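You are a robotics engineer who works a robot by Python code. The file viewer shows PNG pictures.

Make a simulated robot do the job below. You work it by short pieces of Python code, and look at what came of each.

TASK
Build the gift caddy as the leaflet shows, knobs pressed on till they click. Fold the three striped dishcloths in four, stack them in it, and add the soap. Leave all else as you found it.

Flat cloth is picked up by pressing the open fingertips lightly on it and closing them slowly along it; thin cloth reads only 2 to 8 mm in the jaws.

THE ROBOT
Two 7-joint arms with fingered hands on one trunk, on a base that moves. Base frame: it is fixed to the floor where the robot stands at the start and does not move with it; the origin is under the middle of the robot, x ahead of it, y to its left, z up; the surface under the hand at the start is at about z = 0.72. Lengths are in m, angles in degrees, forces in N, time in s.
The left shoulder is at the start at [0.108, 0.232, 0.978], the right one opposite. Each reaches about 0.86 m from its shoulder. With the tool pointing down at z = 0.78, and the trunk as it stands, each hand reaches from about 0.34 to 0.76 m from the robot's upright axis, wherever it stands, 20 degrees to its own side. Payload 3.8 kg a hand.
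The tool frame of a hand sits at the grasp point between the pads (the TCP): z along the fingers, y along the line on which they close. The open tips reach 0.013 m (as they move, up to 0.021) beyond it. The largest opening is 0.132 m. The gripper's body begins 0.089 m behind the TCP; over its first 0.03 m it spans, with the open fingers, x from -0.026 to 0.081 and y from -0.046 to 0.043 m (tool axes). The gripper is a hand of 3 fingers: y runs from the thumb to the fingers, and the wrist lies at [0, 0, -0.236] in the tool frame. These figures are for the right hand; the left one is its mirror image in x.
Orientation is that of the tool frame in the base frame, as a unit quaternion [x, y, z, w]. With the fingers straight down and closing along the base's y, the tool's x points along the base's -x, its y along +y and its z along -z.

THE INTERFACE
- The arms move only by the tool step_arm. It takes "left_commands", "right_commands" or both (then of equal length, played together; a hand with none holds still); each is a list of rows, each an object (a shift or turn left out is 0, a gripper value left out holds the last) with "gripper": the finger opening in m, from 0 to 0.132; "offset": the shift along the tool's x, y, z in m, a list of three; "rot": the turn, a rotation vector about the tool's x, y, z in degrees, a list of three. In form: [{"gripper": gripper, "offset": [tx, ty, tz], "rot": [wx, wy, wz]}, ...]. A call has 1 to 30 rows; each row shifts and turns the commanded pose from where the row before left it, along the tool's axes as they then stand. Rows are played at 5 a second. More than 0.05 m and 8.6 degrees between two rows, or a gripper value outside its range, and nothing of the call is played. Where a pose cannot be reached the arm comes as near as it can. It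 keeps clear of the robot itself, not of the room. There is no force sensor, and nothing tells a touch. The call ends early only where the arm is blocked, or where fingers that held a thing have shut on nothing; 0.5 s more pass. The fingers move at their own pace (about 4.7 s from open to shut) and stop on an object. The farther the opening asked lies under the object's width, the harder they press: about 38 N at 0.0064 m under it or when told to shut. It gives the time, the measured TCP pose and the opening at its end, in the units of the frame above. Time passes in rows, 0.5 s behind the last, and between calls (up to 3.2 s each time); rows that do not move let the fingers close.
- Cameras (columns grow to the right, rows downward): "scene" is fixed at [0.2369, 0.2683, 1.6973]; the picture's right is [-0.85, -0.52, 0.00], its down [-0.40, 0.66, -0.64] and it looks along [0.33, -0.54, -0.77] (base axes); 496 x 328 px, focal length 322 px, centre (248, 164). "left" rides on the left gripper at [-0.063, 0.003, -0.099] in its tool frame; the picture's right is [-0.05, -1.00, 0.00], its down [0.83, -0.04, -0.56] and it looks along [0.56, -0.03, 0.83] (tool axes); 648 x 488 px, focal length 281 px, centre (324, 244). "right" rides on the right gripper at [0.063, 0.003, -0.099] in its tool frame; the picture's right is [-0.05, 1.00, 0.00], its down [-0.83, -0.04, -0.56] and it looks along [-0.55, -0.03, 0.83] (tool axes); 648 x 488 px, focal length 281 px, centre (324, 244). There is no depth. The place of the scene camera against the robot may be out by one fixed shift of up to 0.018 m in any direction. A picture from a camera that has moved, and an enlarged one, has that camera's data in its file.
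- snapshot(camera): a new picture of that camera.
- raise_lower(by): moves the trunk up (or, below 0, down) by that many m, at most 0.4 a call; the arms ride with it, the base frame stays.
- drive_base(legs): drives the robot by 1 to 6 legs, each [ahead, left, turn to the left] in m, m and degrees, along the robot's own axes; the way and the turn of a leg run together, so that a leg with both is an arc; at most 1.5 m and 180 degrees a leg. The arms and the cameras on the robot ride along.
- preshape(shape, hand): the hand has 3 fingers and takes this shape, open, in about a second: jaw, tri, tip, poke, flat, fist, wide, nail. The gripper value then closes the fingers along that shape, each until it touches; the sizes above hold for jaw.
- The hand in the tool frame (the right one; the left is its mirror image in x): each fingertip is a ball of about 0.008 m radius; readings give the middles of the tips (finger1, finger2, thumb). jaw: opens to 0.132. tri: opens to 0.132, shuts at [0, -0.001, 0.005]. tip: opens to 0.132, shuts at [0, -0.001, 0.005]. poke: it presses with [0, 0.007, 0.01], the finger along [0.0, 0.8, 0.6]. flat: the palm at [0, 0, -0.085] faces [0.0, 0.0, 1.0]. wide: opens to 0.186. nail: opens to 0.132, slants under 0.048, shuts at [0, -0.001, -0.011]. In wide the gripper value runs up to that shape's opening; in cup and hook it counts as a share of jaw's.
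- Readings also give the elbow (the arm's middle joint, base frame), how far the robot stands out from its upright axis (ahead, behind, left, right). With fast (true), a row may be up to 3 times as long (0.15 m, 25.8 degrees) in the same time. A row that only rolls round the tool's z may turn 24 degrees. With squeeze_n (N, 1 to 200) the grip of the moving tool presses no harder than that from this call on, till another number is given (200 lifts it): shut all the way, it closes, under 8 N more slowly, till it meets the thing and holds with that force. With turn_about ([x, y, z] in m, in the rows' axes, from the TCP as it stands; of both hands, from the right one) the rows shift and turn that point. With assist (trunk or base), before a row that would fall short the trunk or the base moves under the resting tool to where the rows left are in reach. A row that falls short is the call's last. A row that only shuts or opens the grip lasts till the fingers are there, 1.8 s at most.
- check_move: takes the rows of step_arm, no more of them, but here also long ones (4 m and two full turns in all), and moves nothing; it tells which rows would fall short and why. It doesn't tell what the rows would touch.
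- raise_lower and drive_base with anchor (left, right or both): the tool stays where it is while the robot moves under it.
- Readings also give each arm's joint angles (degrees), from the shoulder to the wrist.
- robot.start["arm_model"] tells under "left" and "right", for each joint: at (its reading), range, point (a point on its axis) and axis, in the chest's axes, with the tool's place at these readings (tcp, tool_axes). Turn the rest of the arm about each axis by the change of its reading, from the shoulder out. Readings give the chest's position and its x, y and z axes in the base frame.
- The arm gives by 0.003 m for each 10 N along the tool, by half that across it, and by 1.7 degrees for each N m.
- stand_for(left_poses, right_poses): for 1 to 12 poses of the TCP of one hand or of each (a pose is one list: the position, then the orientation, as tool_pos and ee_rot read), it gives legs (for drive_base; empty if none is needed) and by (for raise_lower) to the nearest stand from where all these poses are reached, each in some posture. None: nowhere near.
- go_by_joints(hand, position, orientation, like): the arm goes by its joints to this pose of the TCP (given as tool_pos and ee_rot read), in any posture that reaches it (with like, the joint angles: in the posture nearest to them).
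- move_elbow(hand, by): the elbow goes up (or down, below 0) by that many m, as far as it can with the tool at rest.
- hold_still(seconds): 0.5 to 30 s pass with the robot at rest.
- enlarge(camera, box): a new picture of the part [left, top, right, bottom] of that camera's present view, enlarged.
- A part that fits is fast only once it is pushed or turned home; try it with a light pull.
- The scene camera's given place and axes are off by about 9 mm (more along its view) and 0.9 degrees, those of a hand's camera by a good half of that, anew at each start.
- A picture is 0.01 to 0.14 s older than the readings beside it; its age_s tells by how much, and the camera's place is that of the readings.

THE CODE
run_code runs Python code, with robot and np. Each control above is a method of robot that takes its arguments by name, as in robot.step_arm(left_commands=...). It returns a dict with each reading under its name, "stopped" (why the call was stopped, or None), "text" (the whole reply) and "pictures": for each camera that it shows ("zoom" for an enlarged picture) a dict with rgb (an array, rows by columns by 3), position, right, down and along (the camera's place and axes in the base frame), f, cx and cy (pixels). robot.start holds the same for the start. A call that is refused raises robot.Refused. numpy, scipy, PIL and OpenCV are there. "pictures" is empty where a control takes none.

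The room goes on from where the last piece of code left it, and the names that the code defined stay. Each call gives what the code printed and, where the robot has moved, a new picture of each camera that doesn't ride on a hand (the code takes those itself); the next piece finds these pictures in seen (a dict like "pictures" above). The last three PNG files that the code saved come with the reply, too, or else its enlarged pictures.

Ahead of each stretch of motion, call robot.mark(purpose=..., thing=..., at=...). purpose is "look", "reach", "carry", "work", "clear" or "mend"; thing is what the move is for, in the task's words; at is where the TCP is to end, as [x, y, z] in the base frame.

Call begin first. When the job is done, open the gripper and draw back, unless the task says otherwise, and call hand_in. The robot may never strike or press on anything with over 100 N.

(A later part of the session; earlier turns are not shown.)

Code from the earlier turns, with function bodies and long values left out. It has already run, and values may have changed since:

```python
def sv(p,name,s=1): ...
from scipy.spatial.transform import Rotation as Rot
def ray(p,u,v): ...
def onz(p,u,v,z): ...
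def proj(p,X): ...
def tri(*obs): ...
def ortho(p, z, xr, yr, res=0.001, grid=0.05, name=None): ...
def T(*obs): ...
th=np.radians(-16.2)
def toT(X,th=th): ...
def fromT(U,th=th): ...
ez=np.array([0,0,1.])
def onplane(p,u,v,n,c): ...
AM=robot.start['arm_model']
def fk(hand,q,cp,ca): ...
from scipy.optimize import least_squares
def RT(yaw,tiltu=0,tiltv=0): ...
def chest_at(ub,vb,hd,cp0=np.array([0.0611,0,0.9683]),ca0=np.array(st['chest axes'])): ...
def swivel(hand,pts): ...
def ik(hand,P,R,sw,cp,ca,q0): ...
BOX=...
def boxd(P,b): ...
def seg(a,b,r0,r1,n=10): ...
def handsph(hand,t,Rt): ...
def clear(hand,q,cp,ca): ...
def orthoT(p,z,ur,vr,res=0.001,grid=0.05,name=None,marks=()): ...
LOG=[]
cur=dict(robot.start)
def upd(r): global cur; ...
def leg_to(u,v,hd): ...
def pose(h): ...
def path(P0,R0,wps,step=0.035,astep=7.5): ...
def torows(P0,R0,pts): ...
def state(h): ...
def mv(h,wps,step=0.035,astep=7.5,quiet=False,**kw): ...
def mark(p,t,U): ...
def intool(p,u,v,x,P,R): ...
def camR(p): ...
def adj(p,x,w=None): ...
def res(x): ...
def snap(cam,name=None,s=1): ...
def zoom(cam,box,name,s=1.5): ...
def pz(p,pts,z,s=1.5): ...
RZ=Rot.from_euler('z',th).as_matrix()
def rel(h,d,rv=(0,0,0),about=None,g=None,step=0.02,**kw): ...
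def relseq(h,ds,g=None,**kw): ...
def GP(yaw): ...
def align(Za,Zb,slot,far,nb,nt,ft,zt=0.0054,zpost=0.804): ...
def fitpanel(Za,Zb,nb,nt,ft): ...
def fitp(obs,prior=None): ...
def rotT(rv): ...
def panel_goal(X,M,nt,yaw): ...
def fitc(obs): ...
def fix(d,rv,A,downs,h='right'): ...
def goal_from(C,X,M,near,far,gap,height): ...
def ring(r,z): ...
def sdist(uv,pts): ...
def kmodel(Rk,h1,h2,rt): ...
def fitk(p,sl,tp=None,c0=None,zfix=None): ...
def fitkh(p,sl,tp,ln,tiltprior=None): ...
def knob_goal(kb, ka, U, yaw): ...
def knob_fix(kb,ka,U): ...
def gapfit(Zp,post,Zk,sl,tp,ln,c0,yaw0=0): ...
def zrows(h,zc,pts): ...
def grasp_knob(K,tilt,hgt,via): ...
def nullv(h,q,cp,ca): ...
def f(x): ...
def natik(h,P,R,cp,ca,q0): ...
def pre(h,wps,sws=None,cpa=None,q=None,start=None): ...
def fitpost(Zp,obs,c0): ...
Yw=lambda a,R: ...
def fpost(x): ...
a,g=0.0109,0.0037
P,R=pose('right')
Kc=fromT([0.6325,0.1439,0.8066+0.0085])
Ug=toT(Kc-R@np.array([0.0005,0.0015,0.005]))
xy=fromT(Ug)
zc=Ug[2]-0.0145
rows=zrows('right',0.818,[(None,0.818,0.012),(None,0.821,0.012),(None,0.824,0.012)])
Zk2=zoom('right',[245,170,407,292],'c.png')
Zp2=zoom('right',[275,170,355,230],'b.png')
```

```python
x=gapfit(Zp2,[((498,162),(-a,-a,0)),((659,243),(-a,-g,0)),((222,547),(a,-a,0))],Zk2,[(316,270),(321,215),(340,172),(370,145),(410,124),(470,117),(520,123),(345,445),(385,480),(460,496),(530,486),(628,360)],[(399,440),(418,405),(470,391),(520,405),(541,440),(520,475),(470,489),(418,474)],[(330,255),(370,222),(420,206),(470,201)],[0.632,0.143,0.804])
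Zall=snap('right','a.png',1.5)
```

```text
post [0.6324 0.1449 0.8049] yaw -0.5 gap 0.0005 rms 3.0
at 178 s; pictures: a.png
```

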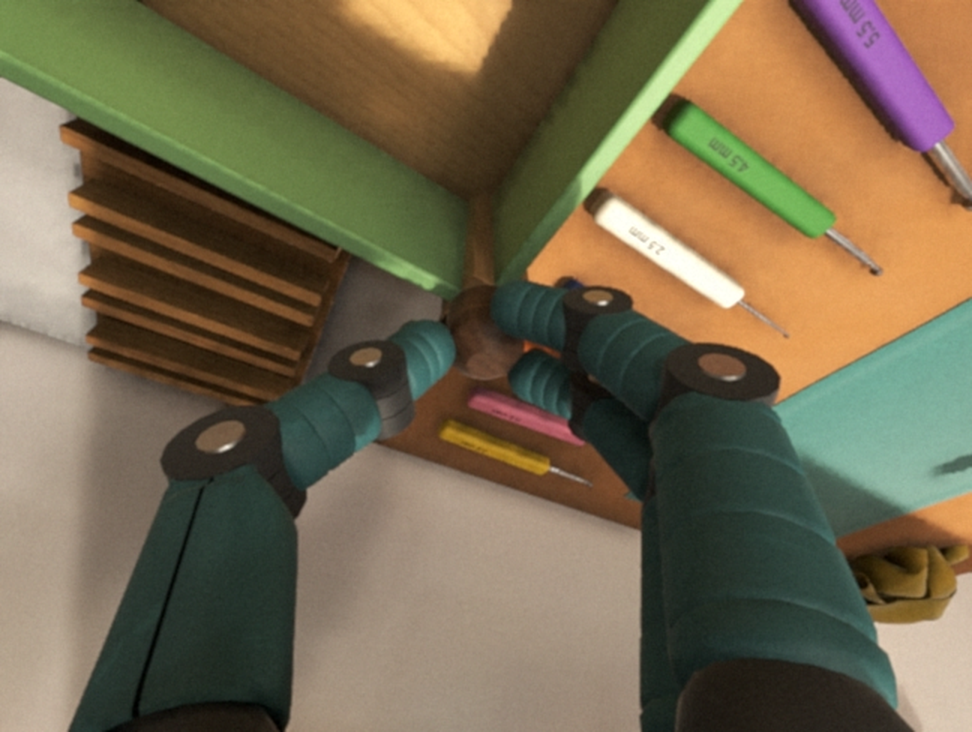

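```python
pl=snap('left','a.png',1.5)
print(toT(pl['position']),RZ.T@pl['along'],RZ.T@pl['right'])
KNB={'FR':(0.4465,-0.040),'FL':(0.447,0.146),'BR':(0.632,-0.041),'BL':(0.6324,0.1445)}
for k,c in KNB.items(): print(k,proj(pl,fromT([c[0],c[1],0.805])),proj(Zall,fromT([c[0],c[1],0.805])))
state('left')
```

```text
[0.5716 0.6377 1.0237] [-0.55967762 -0.03170392 -0.8282    ] [ 5.72109629e-02 -9.98380667e-01 -5.00000000e-04]
FR [1013.78209841  257.522707  ] [ 710.67819345 1564.17793938]
FL [834.03684626 248.05605837] [ 1388.44179416 -1139.49988169]
BR [1457.20552996   10.76927458] [-336.70690865 -123.74940399]
BL [1180.05360065  -13.79767356] [322.6569316  209.50801237]
t=178.3 left T [0.5084 0.6328 0.9251] x [-1.    -0.006  0.006] z [-0.006 -0.001 -1.   ] w 0.1319 
   q [124.6, 108.2, -70.3, 89.1, -75.3, 108.7, -76.9] sw 94 elb [0.2301 0.6667 1.061 ] chest z 0.9684 [(0.027, 'cam', 'shelfL'), (0.056, 'cam', 'tray')]
at 178 s; pictures: a.png
```

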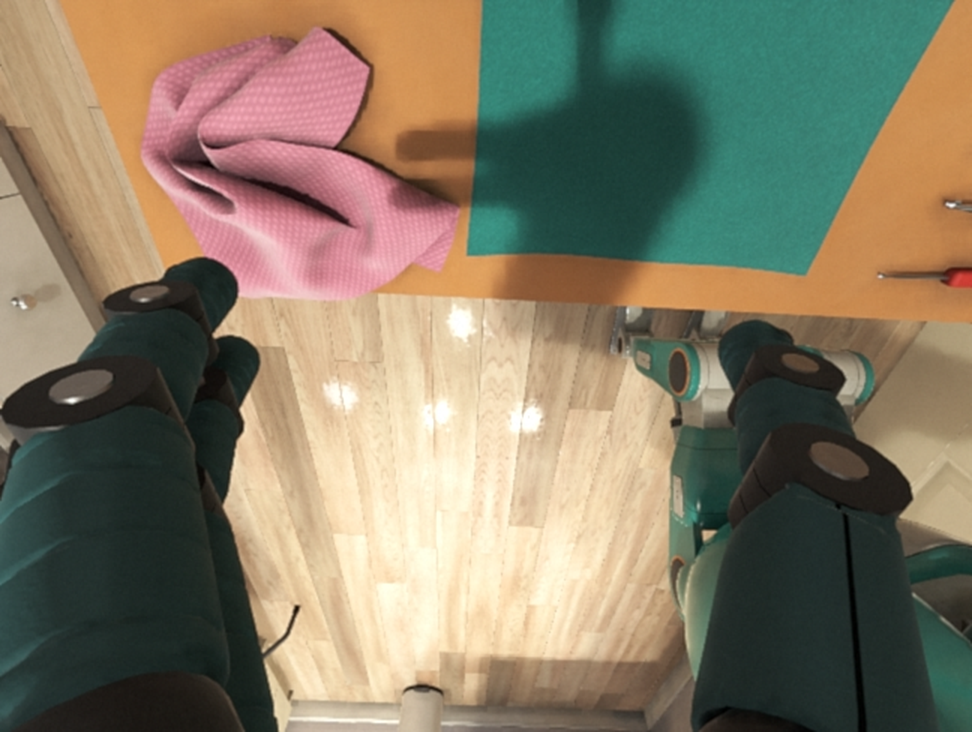

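```python
print({k:v for k,v in cur.items() if k not in('text','pictures')})
for h in ('right','left'):
    m=robot.start['arm_model'][h]
    print(h,m)
s=zoom('scene',[255,110,375,190],'a.png')
```

```text
{'stopped': None, 'time': 178.3, 'left_tool_pos': [0.6647, 0.4658, 0.9251], 'left_ee_rot': [0.138, 0.99, 0.0, -0.003], 'left_width': 0.1319, 'left_shape': 'jaw', 'left_fingertips': [[-0.0121, 0.0742, 0.0049], [0.0116, 0.0738, 0.0052], [-0.0003, -0.0754, 0.0039]], 'left_joint angles': [124.6, 108.2, -70.3, 89.1, -75.3, 108.7, -76.9], 'left_elbow': [0.407, 0.576, 1.061], 'right_tool_pos': [0.648, -0.0397, 0.8241], 'right_ee_rot': [-0.163, 0.982, 0.005, 0.095], 'right_width': 0.0162, 'right_shape': 'tri', 'right_fingertips': [[0.0114, 0.0131, 0.0043], [-0.012, 0.0172, 0.0051], [0.0002, -0.0149, 0.0033]], 'right_joint angles': [142.5, 43.5, -95.5, 84.3, 105.2, -73.1, -56.2], 'right_elbow': [0.397, -0.2629, 1.089], 'trunk travel left (down, up)': [-0.264, 0.218], 'robot x, y, heading': [0.0763, 0.113, -16.0], 'stands out': [0.62, 0.3, 0.6, 0.34], 'chest position': [0.139, 0.0962, 0.9684], 'chest axes': [[0.7909, -0.2296, -0.5672], [0.2788, 0.9603, 0.0001], [0.5447, -0.1582, 0.8236]], 'arm_model': {'left': {'at': [142.47, 68.31, -73.55, 115.04, -61.64, 98.33, -8.45], 'range': [[-66.0, 170.0], [-23.0, 147.0], [-147.0, 147.0], [2.0, 144.0], [-164.0, 164.0], [-115.0, 115.0], [-172.0, 172.0]], 'point': [[0.02, 0.1739, 0.0], [0.0324, 0.2321, 0.0349], [0.0694, 0.2898, 0.1032], [0.1625, 0.4008, 0.2788], [0.1801, 0.3136, 0.3238], [0.1895, 0.1156, 0.3647], [0.2205, 0.1158, 0.3193]], 'axis': [[0.0, -0.9553, -0.2955], [-0.7931, -0.18, 0.5819], [-0.3823, -0.5967, -0.7056], [0.8949, -0.0489, -0.4436], [-0.0467, 0.9783, -0.2021], [0.8157, 0.1542, 0.5576], [-0.5638, -0.0044, 0.8259]], 'slides':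 [False, False, False, False, False, False, False], 'tcp': [0.3228, 0.1166, 0.1695], 'tool_axes': [[-0.8259, -0.0072, -0.5638], [-0.0085, 1.0, -0.0004], [0.5638, 0.0044, -0.8259]]}, 'right': {'at': [149.29, 104.4, -80.35, 134.3, 123.77, -101.01, -25.61], 'range': [[-66.0, 170.0], [-23.0, 147.0], [-147.0, 147.0], [2.0, 144.0], [-164.0, 164.0], [-115.0, 115.0], [-172.0, 172.0]], 'point': [[0.02, -0.1739, 0.0], [0.0304, -0.2317, 0.0362], [0.0328, -0.3228, 0.0686], [0.049, -0.5259, 0.1702], [0.0798, -0.4546, 0.2328], [0.1282, -0.275, 0.3124], [0.1595, -0.2752, 0.2672]], 'axis': [[0.0, -0.9553, 0.2955], [0.8598, -0.1509, -0.4878], [0.0248, -0.9419, 0.3351], [-0.9332, 0.0984, 0.3457], [0.2393, 0.8877, 0.3933], [0.7417, -0.4286, 0.516], [0.5694, -0.0045, -0.8221]], 'slides': [False, False, False, False, False, False, False], 'tcp': [0.2627, -0.276, 0.1181], 'tool_axes': [[-0.8221, -0.0041, -0.5693], [-0.0008, 1.0, -0.006], [0.5694, -0.0045, -0.8221]]}}, "right joints allow a turn about the tool's z of": [250.0, -110.0]}
right {'at': [149.29, 104.4, -80.35, 134.3, 123.77, -101.01, -25.61], 'range': [[-66.0, 170.0], [-23.0, 147.0], [-147.0, 147.0], [2.0, 144.0], [-164.0, 164.0], [-115.0, 115.0], [-172.0, 172.0]], 'point': [[0.02, -0.1739, 0.0], [0.0304, -0.2317, 0.0362], [0.0328, -0.3228, 0.0686], [0.049, -0.5259, 0.1702], [0.0798, -0.4546, 0.2328], [0.1282, -0.275, 0.3124], [0.1595, -0.2752, 0.2672]], 'axis': [[0.0, -0.9553, 0.2955], [0.8598, -0.1509, -0.4878], [0.0248, -0.9419, 0.3351], [-0.9332, 0.0984, 0.3457], [0.2393, 0.8877, 0.3933], [0.7417, -0.4286, 0.516], [0.5694, -0.0045, -0.8221]], 'slides': [False, False, False, False, False, False, False], 'tcp': [0.2627, -0.276, 0.1181], 'tool_axes': [[-0.8221, -0.0041, -0.5693], [-0.0008, 1.0, -0.006], [0.5694, -0.0045, -0.8221]]}
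left {'at': [142.47, 68.31, -73.55, 115.04, -61.64, 98.33, -8.45], 'range': [[-66.0, 170.0], [-23.0, 147.0], [-147.0, 147.0], [2.0, 144.0], [-164.0, 164.0], [-115.0, 115.0], [-172.0, 172.0]], 'point': [[0.02, 0.1739, 0.0], [0.0324, 0.2321, 0.0349], [0.0694, 0.2898, 0.1032], [0.1625, 0.4008, 0.2788], [0.1801, 0.3136, 0.3238], [0.1895, 0.1156, 0.3647], [0.2205, 0.1158, 0.3193]], 'axis': [[0.0, -0.9553, -0.2955], [-0.7931, -0.18, 0.5819], [-0.3823, -0.5967, -0.7056], [0.8949, -0.0489, -0.4436], [-0.0467, 0.9783, -0.2021], [0.8157, 0.1542, 0.5576], [-0.5638, -0.0044, 0.8259]], 'slides': [False, False, False, False, False, False, False], 'tcp': [0.3228, 0.1166, 0.1695], 'tool_axes': [[-0.8259, -0.0072, -0.5638], [-0.0085, 1.0, -0.0004], [0.5638, 0.0044, -0.8259]]}
at 178 s; pictures: a.png
```

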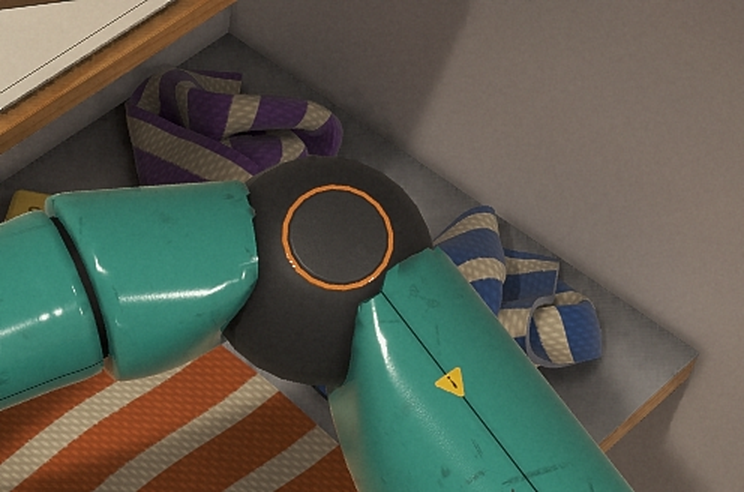

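```python
Zl=zoom('left',[390,180,648,400],'a.png')
s=zoom('scene',[170,230,420,328],'b.png')
print(Zl['rgb'].shape)
for z in (0.0,0.1,0.3): print(z,pz(pl,[(615,310),(615,352),(633,345),(672,345),(872,370),(690,335)],z).round(3).tolist())
```

```text
(488, 648, 3)
0.0 [[0.082, 0.262], [-0.05, 0.232], [-0.024, 0.186], [-0.018, 0.076], [-0.069, -0.54], [0.017, 0.035]]
0.1 [[0.129, 0.299], [0.01, 0.271], [0.034, 0.23], [0.04, 0.131], [-0.006, -0.425], [0.071, 0.094]]
0.3 [[0.225, 0.372], [0.132, 0.351], [0.15, 0.318], [0.155, 0.24], [0.119, -0.195], [0.18, 0.212]]
at 178 s; pictures: a.png, b.png
```

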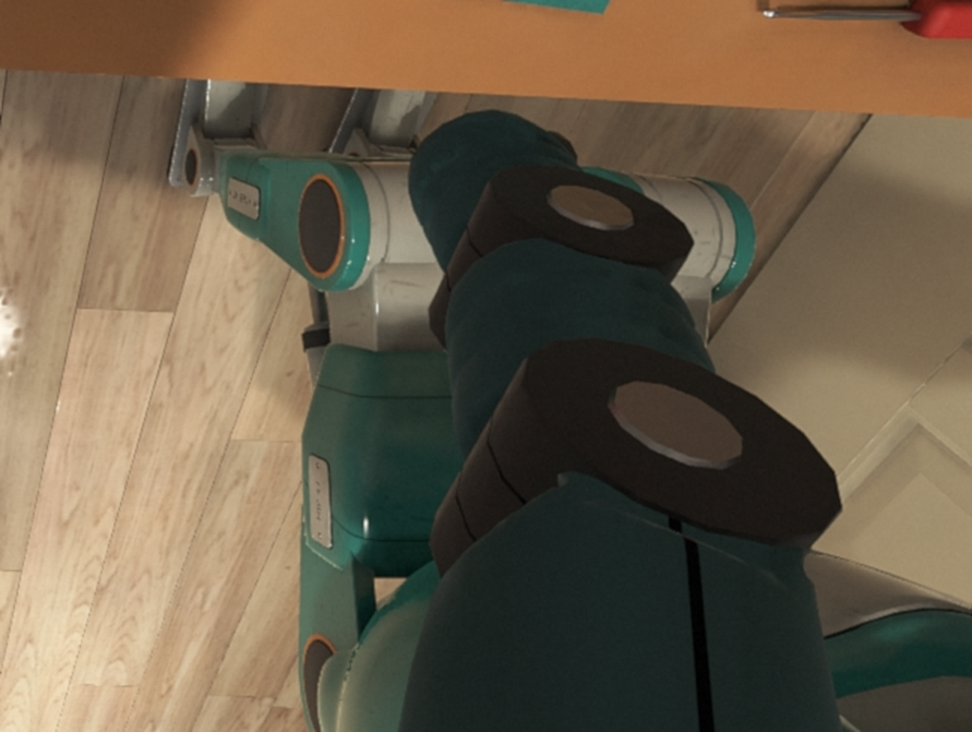

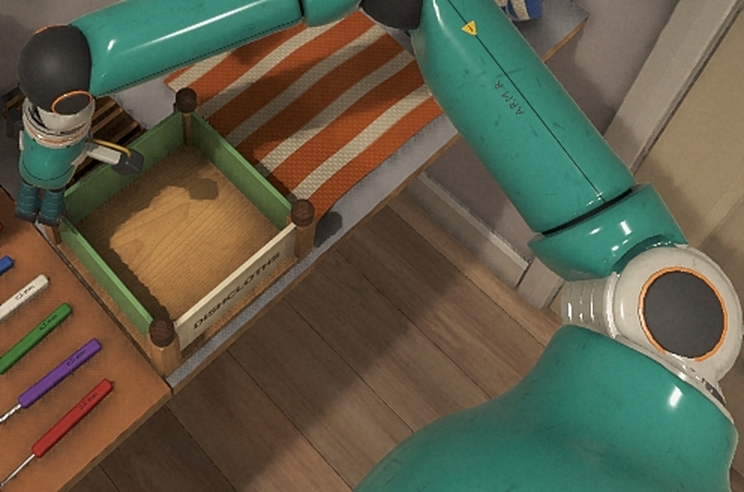

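```python
def test(h,W,cpa,sws,q0=None,verbose=True):
    out=[]
    for sw in sws:
        q=np.array(cur[h+'_joint angles']) if q0 is None else q0;res=[]
        for U,R in W:
            q,e,es=ik(h,fromT(U),R,sw,*cpa,q);c=clear(h,q,*cpa)[0]
            res.append((round(e,2),round(es),c,q.round().astype(int).tolist()))
        if verbose:
            print(h,'sw',sw)
            for r in res: print('   ',r)
        out.append(res)
    return out
cpa=chest_at(0.108,0.105,-20)
test('right',[((0.55,-0.13,0.87),RT(270)),((0.685,-0.285,0.739),RT(270)),((0.60,-0.285,0.83),RT(270,15)),((0.49,-0.285,0.75),RT(270,30))],cpa,(60,85))
test('left',[((0.48,0.30,0.90),RT(150)),((0.53,0.0,0.89),RT(100)),((0.685,-0.105,0.739),RT(90)),((0.60,-0.105,0.83),RT(90,15)),((0.49,-0.105,0.75),RT(90,30))],cpa,(60,85));
```

```text
right sw 60
    (np.float64(0.0), 0, (0.034, 'wrist', 'shelfR'), [157, 56, -106, 101, 122, -78, -132])
    (np.float64(0.0), 0, (0.015, 'fore', 'shelfR'), [133, 47, -108, 58, 116, -75, -167])
    (np.float64(0.0), 0, (0.038, 'wrist', 'shelfR'), [156, 72, -121, 101, 109, -60, -149])
    (np.float64(0.0), 0, (0.061, 'upper', 'wallR'), [165, 92, -145, 137, 61, -42, -114])
right sw 85
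    (np.float64(0.0), 0, (0.034, 'wrist', 'shelfR'), [134, 56, -74, 101, 107, -96, -124])
    (np.float64(0.0), 0, (0.027, 'wrist', 'shelfR'), [120, 48, -79, 58, 95, -88, -163])
    (np.float64(0.0), 0, (0.038, 'wrist', 'shelfR'), [124, 75, -76, 102, 93, -81, -144])
    (np.float64(0.0), 0, (0.031, 'upper', 'wallR'), [77, 94, -42, 137, 68, -65, -128])
left sw 60
    (np.float64(0.0), 0, (0.069, 'cam', 'shelfL'), [80, 144, -23, 141, -41, 79, -63])
    (np.float64(5.02), 13, (0.055, 'palm', 'shelfR'), [-29, 147, 90, 113, -62, 77, -74])
    (np.float64(14.2), 16, (0.009, 'fore', 'shelfL'), [-55, 147, 90, 103, -86, 51, -97])
    (np.float64(12.24), 15, (0.023, 'upper', 'shelfL'), [-41, 147, 90, 116, -90, 59, -81])
    (np.float64(15.4), 15, (0.012, 'upper', 'shelfL'), [-50, 147, 90, 135, -115, 59, -61])
left sw 85
    (np.float64(0.0), 0, (0.069, 'cam', 'shelfL'), [107, 125, -38, 143, -48, 95, -47])
    (np.float64(0.0), 0, (-0.016, 'upper', 'shelfL'), [137, 55, -70, 110, -69, 97, -62])
    (np.float64(0.0), 0, (0.012, 'upper', 'shelfL'), [125, 33, -80, 64, -86, 87, -102])
    (np.float64(0.0), 0, (-0.018, 'upper', 'shelfL'), [132, 36, -75, 93, -94, 97, -75])
    (np.float64(0.0), 0, (0.041, 'upper', 'shelfL'), [127, 22, -81, 111, -111, 106, -45])
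at 178 s; pictures: none, as the robot has not moved
```

```python
_,_,pp=fk('right',cur['right_joint angles'],cur['chest position'],cur['chest axes'])
print('upper',np.linalg.norm(pp[3]-pp[1]),'fore',np.linalg.norm(pp[5]-pp[3]),'sh',toT(pp[1]))
LU,LF=np.linalg.norm(pp[3]-pp[1]),np.linalg.norm(pp[5]-pp[3])
def quick(h,U,R,sw,b):
    hd=np.radians(b[2]);f=np.array([np.cos(hd),np.sin(hd),0]);l=np.array([-f[1],f[0],0]);sg=1 if h=='left' else -1
    S=np.array([b[0],b[1],0.978])+0.108*f+sg*0.232*l;Wp=np.array(U)-0.236*(RZ.T@R[:,2]);d=np.linalg.norm(Wp-S)
    if d>LU+LF-0.015: return -(d-LU-LF+0.015)-0.001,'reach'
    if d<0.215: return d-0.215,'near'
    n=(Wp-S)/d;a=(LU**2-LF**2+d*d)/(2*d);r=np.sqrt(LU**2-a*a);up=ez-n*n[2];up/=np.linalg.norm(up);out=np.cross(up,n)*sg
    E=S+a*n+r*(up*np.cos(np.radians(sw))+out*np.sin(np.radians(sw)))
    s=np.r_[seg(S,E,0.055,0.055),seg(E,Wp,0.044,0.034,12)[:-2]]
    return min((float((boxd(s[:,:3],bb)-s[:,3]).min()),bn) for bn,bb in BOX.items())
WRk=[((0.685,-0.285,0.739),RT(270,5)),((0.60,-0.285,0.82),RT(270,20)),((0.49,-0.285,0.75),RT(270,25)),((0.73,-0.43,0.75),RT(180,20)),((0.52,-0.47,0.75),RT(180,0))]
WLk=[((0.685,-0.105,0.739),RT(90,5)),((0.60,-0.105,0.82),RT(90,20)),((0.49,-0.105,0.75),RT(90,25)),((0.5,0.0,0.88),RT(90,10))]
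res=[]
for ub in np.arange(0.02,0.2,0.02):
  for vb in np.arange(-0.06,0.15,0.02):
    for hd in (-25,-20,-15,-10,-5,0,5,10):
        b=(ub,vb,hd)
        cr=min(quick('right',U,R,sw,b)+(i,sw) for i,(U,R) in enumerate(WRk) for sw in (68,88))
        cl=min(quick('left',U,R,sw,b)+(i,sw) for i,(U,R) in enumerate(WLk) for sw in (68,88))
        res.append((round(min(cr[0],cl[0]),3),np.round(b,2).tolist(),cr,cl))
res.sort(key=lambda a:-a[0])
for r in res[:14]: print(r)
for r in LOG[::4]:
    q=r['right_joint angles'];t,Rt,pp=fk('right',q,r['chest position'],r['chest axes']);print(round(r['time']),'d %.2f'%np.linalg.norm(pp[5]-pp[1]),'sw %.0f'%swivel('right',pp),np.round(q).astype(int))
```

```text
upper 0.3238131726126023 fore 0.29905566347324725 sh [ 0.1532 -0.1009  0.9788]
(0.019, [0.08, 0.1, -10.0], (0.019696805945195295, 'shelfR', 0, 68), (0.019182235168995164, 'shelfR', 0, 68))
(0.012, [0.08, 0.12, -15.0], (0.021515388834153437, 'shelfR', 0, 68), (0.011529164762135606, 'shelfL', 3, 88))
(0.011, [0.1, 0.12, -10.0], (0.01894377031509118, 'shelfR', 0, 68), (0.011138521622866389, 'shelfL', 3, 88))
(0.01, [0.08, 0.1, -15.0], (0.021061855524126462, 'shelfR', 0, 68), (0.009947551035933498, 'shelfL', 3, 88))
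(0.009, [0.06, 0.08, -15.0], (0.008974827031870157, 'frame', 4, 88), (0.012824557661168405, 'shelfR', 0, 68))
(0.009, [0.1, 0.1, -10.0], (0.016421767584082682, 'frame', 4, 88), (0.008704767930489916, 'shelfL', 3, 88))
(0.009, [0.12, 0.1, -5.0], (0.01660567015201376, 'shelfR', 0, 68), (0.008921073587993912, 'shelfL', 3, 88))
(0.006, [0.06, 0.08, -10.0], (0.006386180489412169, 'frame', 4, 88), (0.021128695739628625, 'shelfR', 0, 68))
(0.002, [0.08, 0.08, -15.0], (0.002346801750610736, 'frame', 4, 88), (0.005802715782793427, 'shelfR', 0, 68))
(0.001, [0.08, 0.08, -10.0], (0.0012265512884969687, 'frame', 4, 88), (0.015026085283276626, 'shelfR', 0, 68))
(0.001, [0.1, 0.08, -5.0], (0.0008931920264420717, 'frame', 4, 88), (0.016986879680448902, 'shelfR', 0, 68))
(-0.001, [0.12, 0.08, -5.0], (-0.0005086001033395363, 'frame', 4, 88), (0.006940514131459664, 'shelfL', 3, 88))
(-0.003, [0.1, 0.08, -10.0], (-0.002657188431566218, 'frame', 4, 88), (0.00747150014662757, 'shelfL', 3, 88))
(np.float64(-0.004), [0.1, 0.1, -5.0], (0.01754132488870598, 'shelfR', 0, 68), (np.float64(-0.0036478647512009207), 'reach', 0, 68))
3 d 0.30 sw 90 [ 149  104  -80  134  124 -101  -26]
11 d 0.57 sw 75 [126  74 -93  58 106 -88  10]
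17 d 0.48 sw 82 [132  95 -89  90 104 -91  22]
24 d 0.60 sw 75 [125  66 -92  42 105 -87   3]
32 d 0.47 sw 88 [136 120 -95  93 106 -98 -87]
41 d 0.49 sw 68 [ 124   89 -102   86   81  -36   35]
46 d 0.44 sw 75 [ 134  100 -102  101   72  -49   38]
53 d 0.31 sw 91 [143 129 -96 132 104 -74 -60]
62 d 0.51 sw 74 [130  87 -99  80 106 -81  16]
69 d 0.31 sw 94 [145 129 -93 132 103 -94  33]
72 d 0.30 sw 87 [ 140  131 -100  134   97  -84   33]
90 d 0.52 sw 67 [ 128   93 -107   79  107  -69  -81]
95 d 0.49 sw 72 [ 132  101 -105   88  103  -70  -77]
103 d 0.30 sw 75 [145  83 -94 133 109 -80   2]
109 d 0.30 sw 75 [144  83 -93 133 109 -80   3]
115 d 0.30 sw 75 [146  83 -94 133 109 -80   3]
121 d 0.30 sw 74 [145  82 -95 133 108 -79   3]
133 d 0.39 sw 66 [148  46 -93 114 112 -74  19]
138 d 0.39 sw 66 [148  46 -93 114 112 -74  20]
148 d 0.58 sw 69 [126  58 -98  56 103 -68 -65]
154 d 0.43 sw 71 [142  71 -99 104  98 -73 -28]
158 d 0.37 sw 75 [144  85 -99 119  90 -73 -26]
169 d 0.50 sw 69 [142  44 -94  85 105 -74 -56]
175 d 0.50 sw 68 [142  44 -95  85 104 -73 -56]
at 178 s; pictures: none, as the robot has not moved
```

```python
def ik3(hand,P,R,q3,cp,ca,q0):
    rg=np.array(AM[hand]['range'])
    def f(q):
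        t,Rt,pts=fk(hand,q,cp,ca)
        return np.r_[(t-P)*100,Rot.from_matrix(Rt@R.T).as_rotvec()*20,(q[2]-q3)*0.005]
    s=least_squares(f,np.clip(q0,rg[:,0]+1,rg[:,1]-1),bounds=(rg[:,0]+0.5,rg[:,1]-0.5),max_nfev=60)
    return s.x,np.linalg.norm(s.fun[:6])
def pre3(h,W,q3s=None,cpa=None,start=None,q=None,each=False):
    cp,ca=cpa if cpa else (cur['chest position'],cur['chest axes']);q0=np.array(cur[h+'_joint angles']) if q is None else np.array(q,float)
    for q3 in (q3s or (q0[2]-10,q0[2]+8)):
        q=q0.copy();P0,R0=pose(h) if start is None else (fromT(start[0]),start[1]);worst={};bad=(0,)
        for w in W:
            R1=w[1] if w[1] is not None else R0
            for P,R,g in path(P0,R0,[(fromT(w[0]),R1,None)],0.04,15):
                q,e=ik3(h,P,R,q3,cp,ca,q);bad=max(bad,(round(e,2),toT(P).round(2).tolist()))
                for c in clear(h,q,cp,ca)[:3]:
                    if c[0]<worst.get(c[1:],(9,))[0]: worst[c[1:]]=(c[0],toT(P).round(2).tolist())
            P0,R0=fromT(w[0]),R1
            if each: print('    ',np.round(w[0],3),q.round().astype(int),'sw %.0f'%swivel(h,fk(h,q,cp,ca)[2]),clear(h,q,cp,ca)[0])
        print(h,'q3 %.0f'%q3,'ikerr',bad if bad[0]>0.05 else 0,sorted(worst.items(),key=lambda a:a[1][0])[:3],'end q',q.round().astype(int))
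def rows2(segs,step=0.035,astep=7.5):
    """segs: list of (left (U,R,g) or None, right (U,R,g) or None[,step])"""
    st_={h:pose(h) for h in('left','right')};P0=dict(st_);pts={'left':[],'right':[]}
    for sg in segs:
        s=sg[2] if len(sg)>2 else step;tg={};n=1
        for h,w in zip(('left','right'),sg[:2]):
            P,R=st_[h]
            if w is None: tg[h]=(P,R,None);continue
            P1=fromT(w[0]) if w[0] is not None else P;R1=w[1] if w[1] is not None else R;tg[h]=(P1,R1,w[2])
            n=max(n,int(np.ceil(np.linalg.norm(P1-P)/s-1e-9)),int(np.ceil(np.degrees(Rot.from_matrix(R.T@R1).magnitude())/astep-1e-9)))
        for h in tg:
            P,R=st_[h];P1,R1,g=tg[h];rv=Rot.from_matrix(R.T@R1).as_rotvec()
            pts[h]+=[(P+(P1-P)*i/n,R@Rot.from_rotvec(rv*i/n).as_matrix(),g) for i in range(1,n+1)];st_[h]=(P1,R1)
    return torows(*P0['left'],pts['left']),torows(*P0['right'],pts['right'])
def mv2(segs,step=0.035,astep=7.5,**kw):
    L,Rr=rows2(segs,step,astep)
    for i in range(0,len(L),30):
        r=upd(robot.step_arm(left_commands=L[i:i+30],right_commands=Rr[i:i+30],**kw))
        if r['stopped']: print(r['text']);break
    state('left');state('right');return r
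cpa=chest_at(0.08,0.10,-10)
pre3('right',[((0.60,-0.24,0.80),RT(270,15)),((0.685,-0.285,0.755),RT(270,8)),((0.685,-0.285,0.739),RT(270,0)),((0.66,-0.285,0.785),RT(270,17)),((0.60,-0.285,0.82),RT(270,22)),((0.49,-0.285,0.75),RT(270,28))],cpa=cpa,start=((0.55,-0.13,0.87),RT(270)),each=True,q3s=(-103,-88))
pre3('left',[((0.50,0.05,0.89),RT(110,8)),((0.55,-0.105,0.86),RT(90,12)),((0.62,-0.105,0.79),RT(90,15)),((0.685,-0.105,0.755),RT(90,8)),((0.685,-0.105,0.739),RT(90,0)),((0.66,-0.105,0.785),RT(90,17)),((0.60,-0.105,0.82),RT(90,22)),((0.49,-0.105,0.75),RT(90,28))],cpa=cpa,start=((0.50,0.35,0.90),RT(150)),each=True,q3s=(-95,-70))
```

```text
[ 0.6  -0.24  0.8 ] [ 140   83 -103  109   95  -68 -135] sw 72 (0.046, 'wrist', 'shelfR')
     [ 0.685 -0.285  0.755] [ 132   68 -103   76  105  -70 -157] sw 67 (0.011, 'fore', 'shelfR')
     [ 0.685 -0.285  0.739] [ 129   61 -103   65  110  -77 -163] sw 66 (0.017, 'fore', 'shelfR')
     [ 0.66  -0.285  0.785] [ 135   79 -103   94   97  -63 -147] sw 70 (0.005, 'wrist', 'shelfR')
     [ 0.6   -0.285  0.82 ] [ 141   92 -103  112   91  -64 -140] sw 75 (0.051, 'upper', 'frame')
     [ 0.49  -0.285  0.75 ] [ 128  111 -103  140   67  -55 -124] sw 73 (0.043, 'upper', 'wallR')
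right q3 -103 ikerr 0 [(('wrist', 'shelfR'), (0.001, [0.66, -0.27, 0.77])), (('fore', 'shelfR'), (0.006, [0.66, -0.27, 0.77])), (('wrist', 'leaflet'), (0.012, [0.66, -0.27, 0.77]))] end q [ 128  111 -103  140   67  -55 -124]
     [ 0.6  -0.24  0.8 ] [ 129   84  -88  110   92  -73 -135] sw 78 (0.046, 'wrist', 'shelfR')
     [ 0.685 -0.285  0.755] [ 123   69  -88   76   98  -76 -155] sw 77 (0.013, 'wrist', 'shelfR')
     [ 0.685 -0.285  0.739] [ 122   62  -88   65  101  -83 -161] sw 77 (0.024, 'fore', 'shelfR')
     [ 0.66  -0.285  0.785] [ 125   80  -88   94   92  -69 -147] sw 78 (0.005, 'wrist', 'shelfR')
     [ 0.6   -0.285  0.82 ] [ 129   92  -88  112   90  -68 -140] sw 79 (0.045, 'upper', 'frame')
     [ 0.49  -0.285  0.75 ] [ 113  111  -88  140   69  -54 -124] sw 73 (0.043, 'upper', 'wallR')
right q3 -88 ikerr 0 [(('wrist', 'shelfR'), (0.001, [0.66, -0.27, 0.77])), (('fore', 'shelfR'), (0.006, [0.66, -0.27, 0.77])), (('wrist', 'leaflet'), (0.012, [0.66, -0.27, 0.77]))] end q [ 113  111  -88  140   69  -54 -124]
     [0.5  0.05 0.89] [159  53 -95 115 -65  79 -60] sw 62 (0.098, 'cam', 'shelfR')
     [ 0.55  -0.105  0.86 ] [153  25 -95  81 -71  81 -86] sw 59 (0.069, 'palm', 'shelfR')
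     [ 0.62  -0.105  0.79 ] [142  23 -95  73 -83  78 -91] sw 66 (0.029, 'wrist', 'shelfR')
     [ 0.685 -0.105  0.755] [ 135   16  -95   46  -77   80 -112] sw 69 (0.01, 'fore', 'shelfR')
     [ 0.685 -0.105  0.739] [ 133    8  -95   25  -70   85 -126] sw 70 (0.025, 'fore', 'shelfR')
     [ 0.66  -0.105  0.785] [140  22 -95  66 -86  78 -96] sw 67 (0.005, 'wrist', 'shelfR')
     [ 0.6   -0.105  0.82 ] [147  24 -95  82 -87  80 -82] sw 63 (0.065, 'wrist', 'shelfR')
     [ 0.49  -0.105  0.75 ] [ 144   16  -95  100 -100   83  -54] sw 64 (0.08, 'upper', 'shelfL')
left q3 -95 ikerr 0 [(('wrist', 'shelfR'), (0.002, [0.65, -0.1, 0.77])), (('fore', 'shelfR'), (0.005, [0.67, -0.1, 0.76])), (('wrist', 'leaflet'), (0.014, [0.65, -0.1, 0.77]))] end q [ 144   16  -95  100 -100   83  -54]
     [0.5  0.05 0.89] [139  51 -70 115 -75  97 -53] sw 83 (0.048, 'upper', 'shelfL')
     [ 0.55  -0.105  0.86 ] [136  23 -70  81 -92 100 -83] sw 88 (0.054, 'upper', 'shelfL')
     [ 0.62  -0.105  0.79 ] [ 127   21  -70   73 -105   96  -92] sw 94 (0.029, 'wrist', 'shelfR')
     [ 0.685 -0.105  0.755] [ 126   14  -70   46 -102   91 -112] sw 96 (0.013, 'wrist', 'shelfR')
     [ 0.685 -0.105  0.739] [ 127    7  -70   25  -96   92 -125] sw 96 (0.027, 'wrist', 'shelfR')
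     [ 0.66  -0.105  0.785] [ 126   20  -70   66 -108   94  -98] sw 95 (0.005, 'wrist', 'shelfR')
     [ 0.6   -0.105  0.82 ] [ 129   22  -70   82 -108  100  -84] sw 92 (0.054, 'upper', 'shelfL')
     [ 0.49  -0.105  0.75 ] [ 117   12  -70  100 -123  112  -65] sw 101 (0.086, 'palm', 'table')
left q3 -70 ikerr 0 [(('wrist', 'shelfR'), (0.002, [0.65, -0.1, 0.77])), (('fore', 'shelfR'), (0.008, [0.65, -0.1, 0.77])), (('wrist', 'leaflet'), (0.014, [0.65, -0.1, 0.77]))] end q [ 117   12  -70  100 -123  112  -65]
at 178 s; pictures: none, as the robot has not moved
```

```python
WR=[((0.622,0.136,0.848),Yw(37,RT(180,15)),0.06),((0.59,0.06,0.868),Yw(57,RT(180,12)),0.06),((0.55,-0.15,0.865),RT(270,6),0.06)]
WL=[((0.50,0.60,0.922),RT(178),0.06),((0.50,0.50,0.915),RT(168),0.06),((0.50,0.28,0.89),RT(150),0.06)]
pre3('right',WR);pre3('left',WL)
mark('clear','knob',WR[0][0])
r=upd(robot.step_arm(right_commands=[{'gripper':0.028}],squeeze_n=20))
mv2([(WL[0],WR[0],0.015)])
mark('reach','orange striped dishcloth',(0.675,-0.285,0.74))
mv2([(WL[1],WR[1]),(WL[2],WR[2])])
pr=snap('right','a.png',1.5);pl=snap('left','b.png',1.5)
for k,c in KNB.items(): print(k,proj(pr,fromT([c[0],c[1],0.81])),proj(pl,fromT([c[0],c[1],0.81])))
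```

```text
right q3 -106 ikerr 0 [(('wrist', 'shelfR'), (0.014, [0.6, 0.09, 0.86])), (('palm', 'shelfR'), (0.025, [0.59, 0.06, 0.87])), (('wrist', 'leaflet'), (0.025, [0.59, 0.06, 0.87]))] end q [ 153   90 -106  112  107  -84 -131]
right q3 -88 ikerr 0 [(('wrist', 'shelfR'), (0.014, [0.6, 0.09, 0.86])), (('palm', 'shelfR'), (0.025, [0.59, 0.06, 0.87])), (('wrist', 'leaflet'), (0.025, [0.59, 0.06, 0.87]))] end q [ 138   91  -88  112  105  -89 -129]
left q3 -80 ikerr 0 [(('cam', 'shelfL'), (0.036, [0.5, 0.6, 0.92])), (('cam', 'tray'), (0.056, [0.5, 0.6, 0.92])), (('wrist', 'shelfL'), (0.084, [0.5, 0.53, 0.92]))] end q [141  73 -80 114 -66  94 -47]
left q3 -62 ikerr 0 [(('cam', 'shelfL'), (0.036, [0.5, 0.6, 0.92])), (('cam', 'tray'), (0.056, [0.5, 0.6, 0.92])), (('wrist', 'shelfL'), (0.084, [0.5, 0.53, 0.92]))] end q [127  70 -62 114 -70 103 -44]
t=180.5 left T [0.4998 0.6    0.9224] x [-0.999  0.035 -0.002] z [ 0.002 -0.002 -1.   ] w 0.084 
   q [124.2, 109.1, -69.0, 96.5, -72.9, 107.3, -72.4] sw 93 elb [0.2246 0.6682 1.0611] chest z 0.9684 [(0.037, 'cam', 'shelfL'), (0.057, 'cam', 'tray')]
t=180.5 right T [0.6212 0.1363 0.8483] x [-0.768 -0.583 -0.264] z [ 0.21   0.161 -0.964] w 0.0599 
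   q [143.7, 49.3, -93.3, 92.0, 103.7, -70.6, -55.1] sw 70 elb [ 0.4453 -0.1715  1.0989] chest z 0.9684 [(0.032, 'wrist', 'shelfL'), (0.042, 'fore', 'shelfR')]
t=183.2 left T [0.4998 0.2807 0.8888] x [-0.866  0.499  0.008] z [-0.008  0.003 -1.   ] w 0.0602 
   q [131.7, 71.3, -68.8, 114.0, -68.7, 99.5, -44.9] sw 88 elb [0.3993 0.5544 1.067 ] chest z 0.9686 [(0.057, 'cam', 'shelfL'), (0.078, 'cam', 'tray')]
t=183.2 right T [ 0.5504 -0.1502  0.8656] x [-0.    -1.     0.005] z [ 0.103 -0.005 -0.995] w 0.0599 
   q [139.4, 90.9, -89.2, 112.2, 105.0, -88.7, -129.3] sw 82 elb [ 0.3164 -0.3621  1.079 ] chest z 0.9686 [(0.051, 'wrist', 'shelfR'), (0.053, 'palm', 'shelfR')]
FR [468.31204733 320.74901095] [1009.39039593  -40.26814437]
FL [430.34882567 433.51837041] [557.46458729 148.27384218]
BR [237.08394814 311.25103771] [ 2199.73027719 -1946.90238487]
BL [270.88410856 420.08556637] [ 539.81086074 -437.65485436]
at 183 s; pictures: scene, a.png, b.png
```

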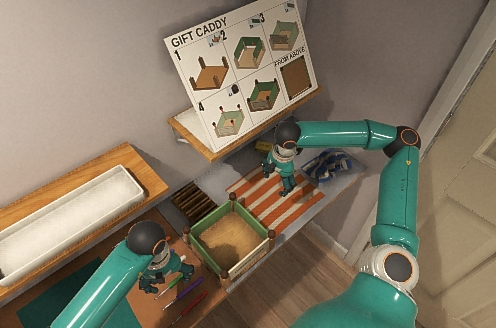

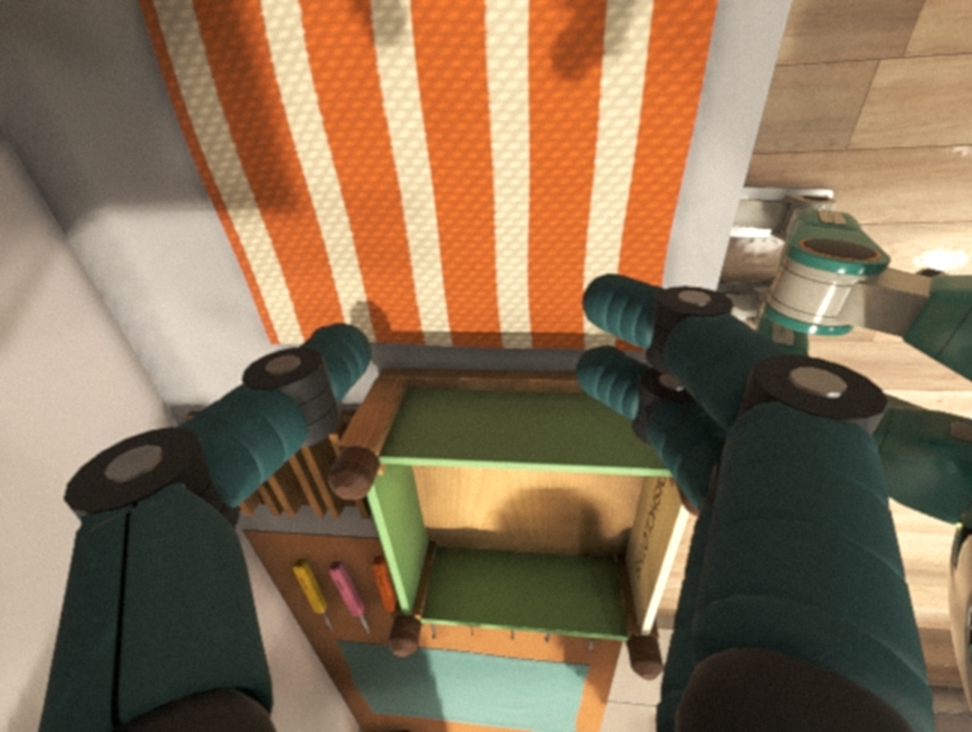

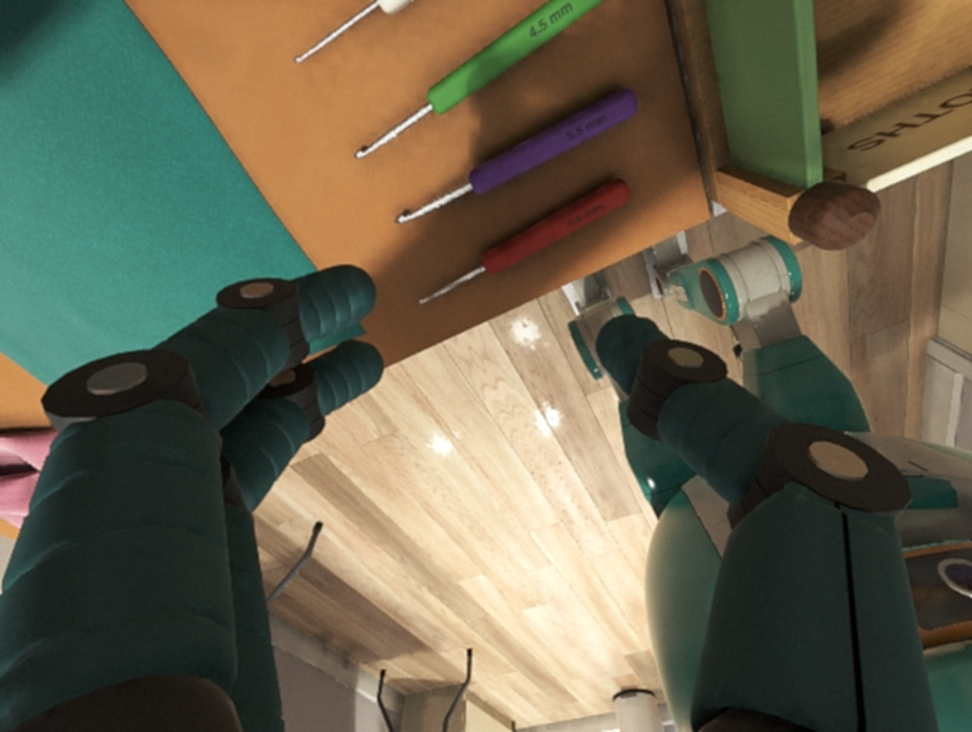

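```python
Za=zoom('right',[207,285,271,333],'a.png')
Zb=zoom('right',[400,410,464,458],'b.png')
Zc=zoom('left',[505,108,601,180],'c.png')
```

```text
at 183 s; pictures: a.png, b.png, c.png
```

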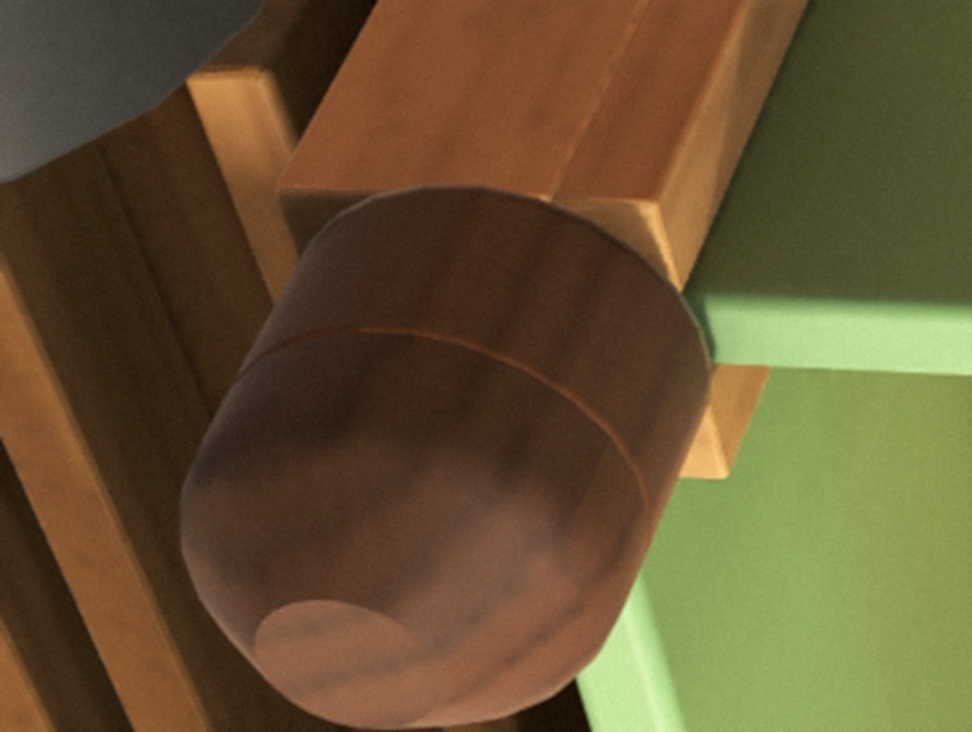

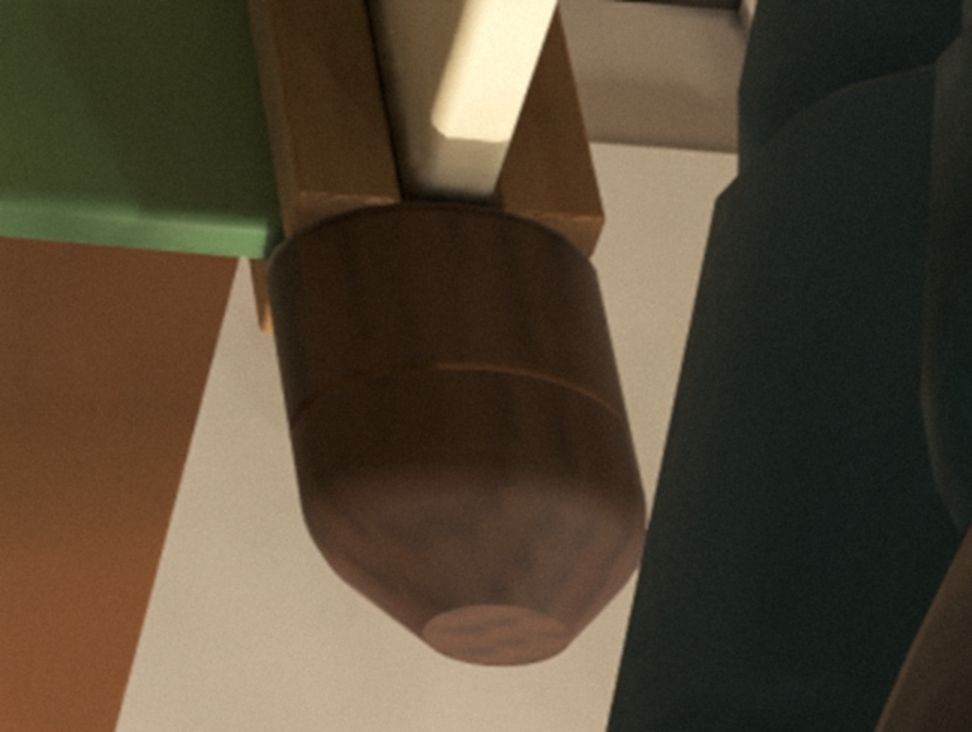

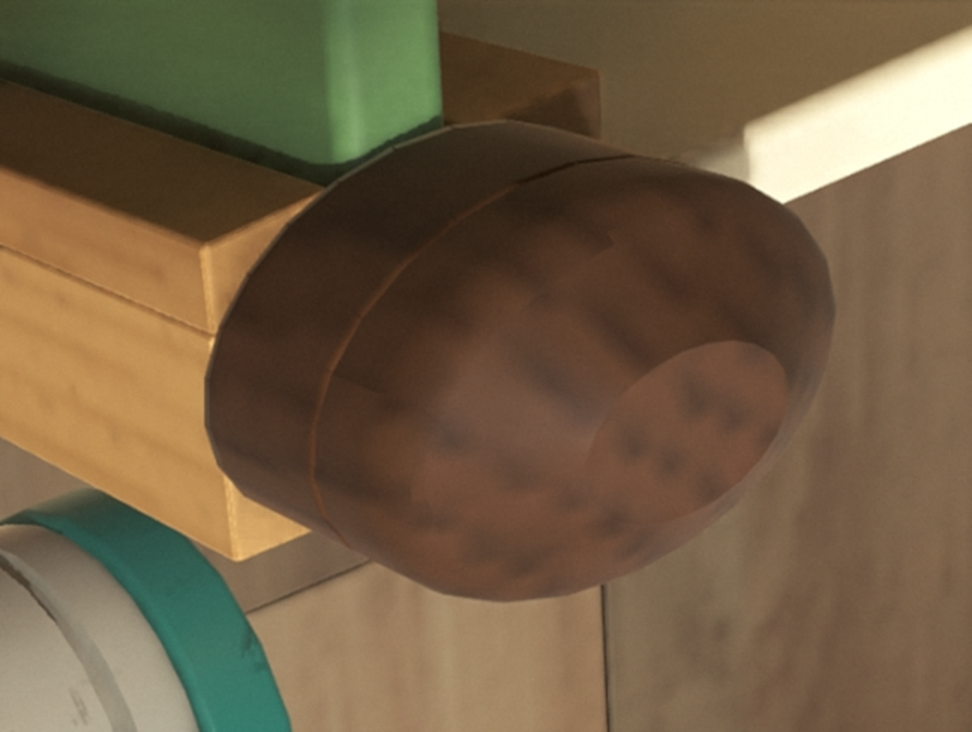

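```python
a,g=0.0109,0.0037
print('BR');gapfit(Za,[((279,189),(a,-a,0)),((657,202),(-a,-a,0)),((727,477),(-a,a,0))],Za,[(305,250),(340,212),(385,193),(430,185),(490,189),(550,203),(620,240),(680,292),(708,355),(685,470),(600,655),(550,697),(400,729),(290,700),(195,590),(182,520),(230,385)],[(255,645),(280,610),(330,600),(390,615),(300,700),(380,728)],[(255,360),(310,333),(370,328),(470,345),(560,390),(630,460)],[0.632,-0.041,0.804])
print('FL right cam');gapfit(Zb,[((299,192),(a,-a,0)),((604,217),(-a,-a,0)),((400,201),(g,-a,0)),((265,331),(a,a,0))],Zb,[(269,265),(290,238),(335,214),(400,202),(470,204),(540,223),(590,260),(620,395),(646,520),(638,570),(570,645),(500,666),(430,648),(335,575),(303,515),(290,420)],[(422,632),(450,610),(495,604),(550,615),(571,637),(545,658),(500,666),(445,657)],[(298,410),(350,378),(450,366),(540,375),(610,405)],[0.447,0.146,0.804])
print('FL left cam');gapfit(Zc,[((205,246),(a,a,0)),((234,560),(-a,a,0)),((598,71),(a,-a,0))],Zc,[(207,375),(222,320),(270,245),(330,185),(400,143),(450,126),(510,120),(620,150),(740,182),(800,215),(833,300),(800,410),(700,530),(600,588),(500,602),(420,590),(300,525),(240,492),(213,455)],[(588,470),(615,410),(680,353),(740,340),(780,360),(788,400),(750,465),(660,520)],[(520,183),(410,258),(345,345),(318,420),(316,490)],[0.447,0.146,0.804])
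Zd=zoom('right',[238,398,302,446],'a.png')
```

```text
BR
post [ 0.6307 -0.0416  0.8056] yaw -0.8 gap 0.0004 rms 3.2
FL right cam
post [0.4491 0.1424 0.8061] yaw 0.1 gap 0.0004 rms 2.5
FL left cam
post [0.4538 0.1504 0.8066] yaw 0.0 gap 0.0004 rms 3.9
at 183 s; pictures: a.png
```

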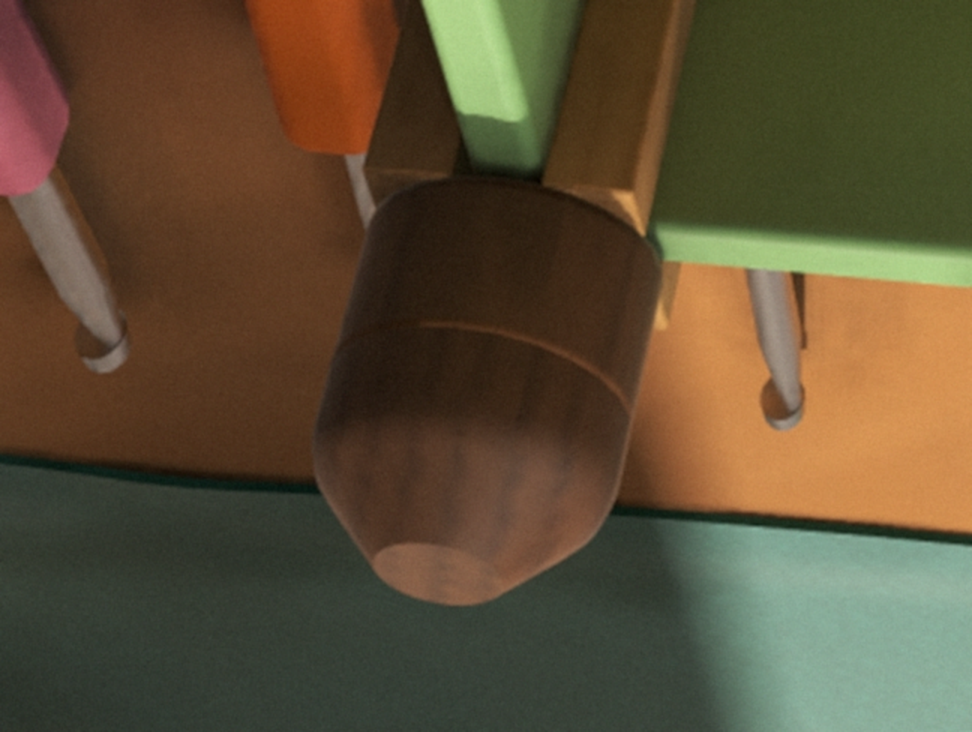

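```python
lg=leg_to(0.09,0.095,-10);print(lg)
mark('reach','orange striped dishcloth',(0.675,-0.285,0.74))
r=upd(robot.drive_base(legs=[lg],anchor='both'));print(r['text'][:300])
x,y,h=cur['robot x, y, heading'];print(toT([x,y,0]),h-np.degrees(th));state('left');state('right')
s=zoom('scene',[215,110,370,215],'a.png')
```

```text
[0.05115527788381836, -0.03068497900016937, -10.2]
time: 185.3
left_tool_pos: [0.5578, 0.1301, 0.8893]
left_ee_rot: [0.394, 0.919, 0.002, -0.002]
left_width: 0.0602
left_shape: jaw
left_fingertips: [[-0.0117, 0.0384, 0.0049], [0.012, 0.0385, 0.0052], [0.0, -0.0398, 0.004]]
left_joint angles: [128.8, 97.7, -63.5, 133.2, -60.6, 99.0, -41.2]
left_elbow
[0.0938 0.0972 0.    ] -10.3
t=185.3 left T [0.4994 0.2806 0.8893] x [-0.864  0.503  0.005] z [-0.003  0.004 -1.   ] w 0.0602 
   q [128.8, 97.7, -63.5, 133.2, -60.6, 99.0, -41.2] sw 89 elb [0.419  0.5612 1.0659] chest z 0.9676 [(0.057, 'cam', 'shelfL'), (0.078, 'cam', 'tray')]
t=185.3 right T [ 0.5498 -0.1504  0.8658] x [-0.002 -1.     0.008] z [ 0.104 -0.008 -0.995] w 0.0599 
   q [143.6, 75.0, -89.7, 114.1, 107.4, -85.3, -121.7] sw 77 elb [ 0.3444 -0.3862  1.0989] chest z 0.9676 [(0.052, 'wrist', 'shelfR'), (0.054, 'palm', 'shelfR')]
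at 185 s; pictures: scene, a.png
```

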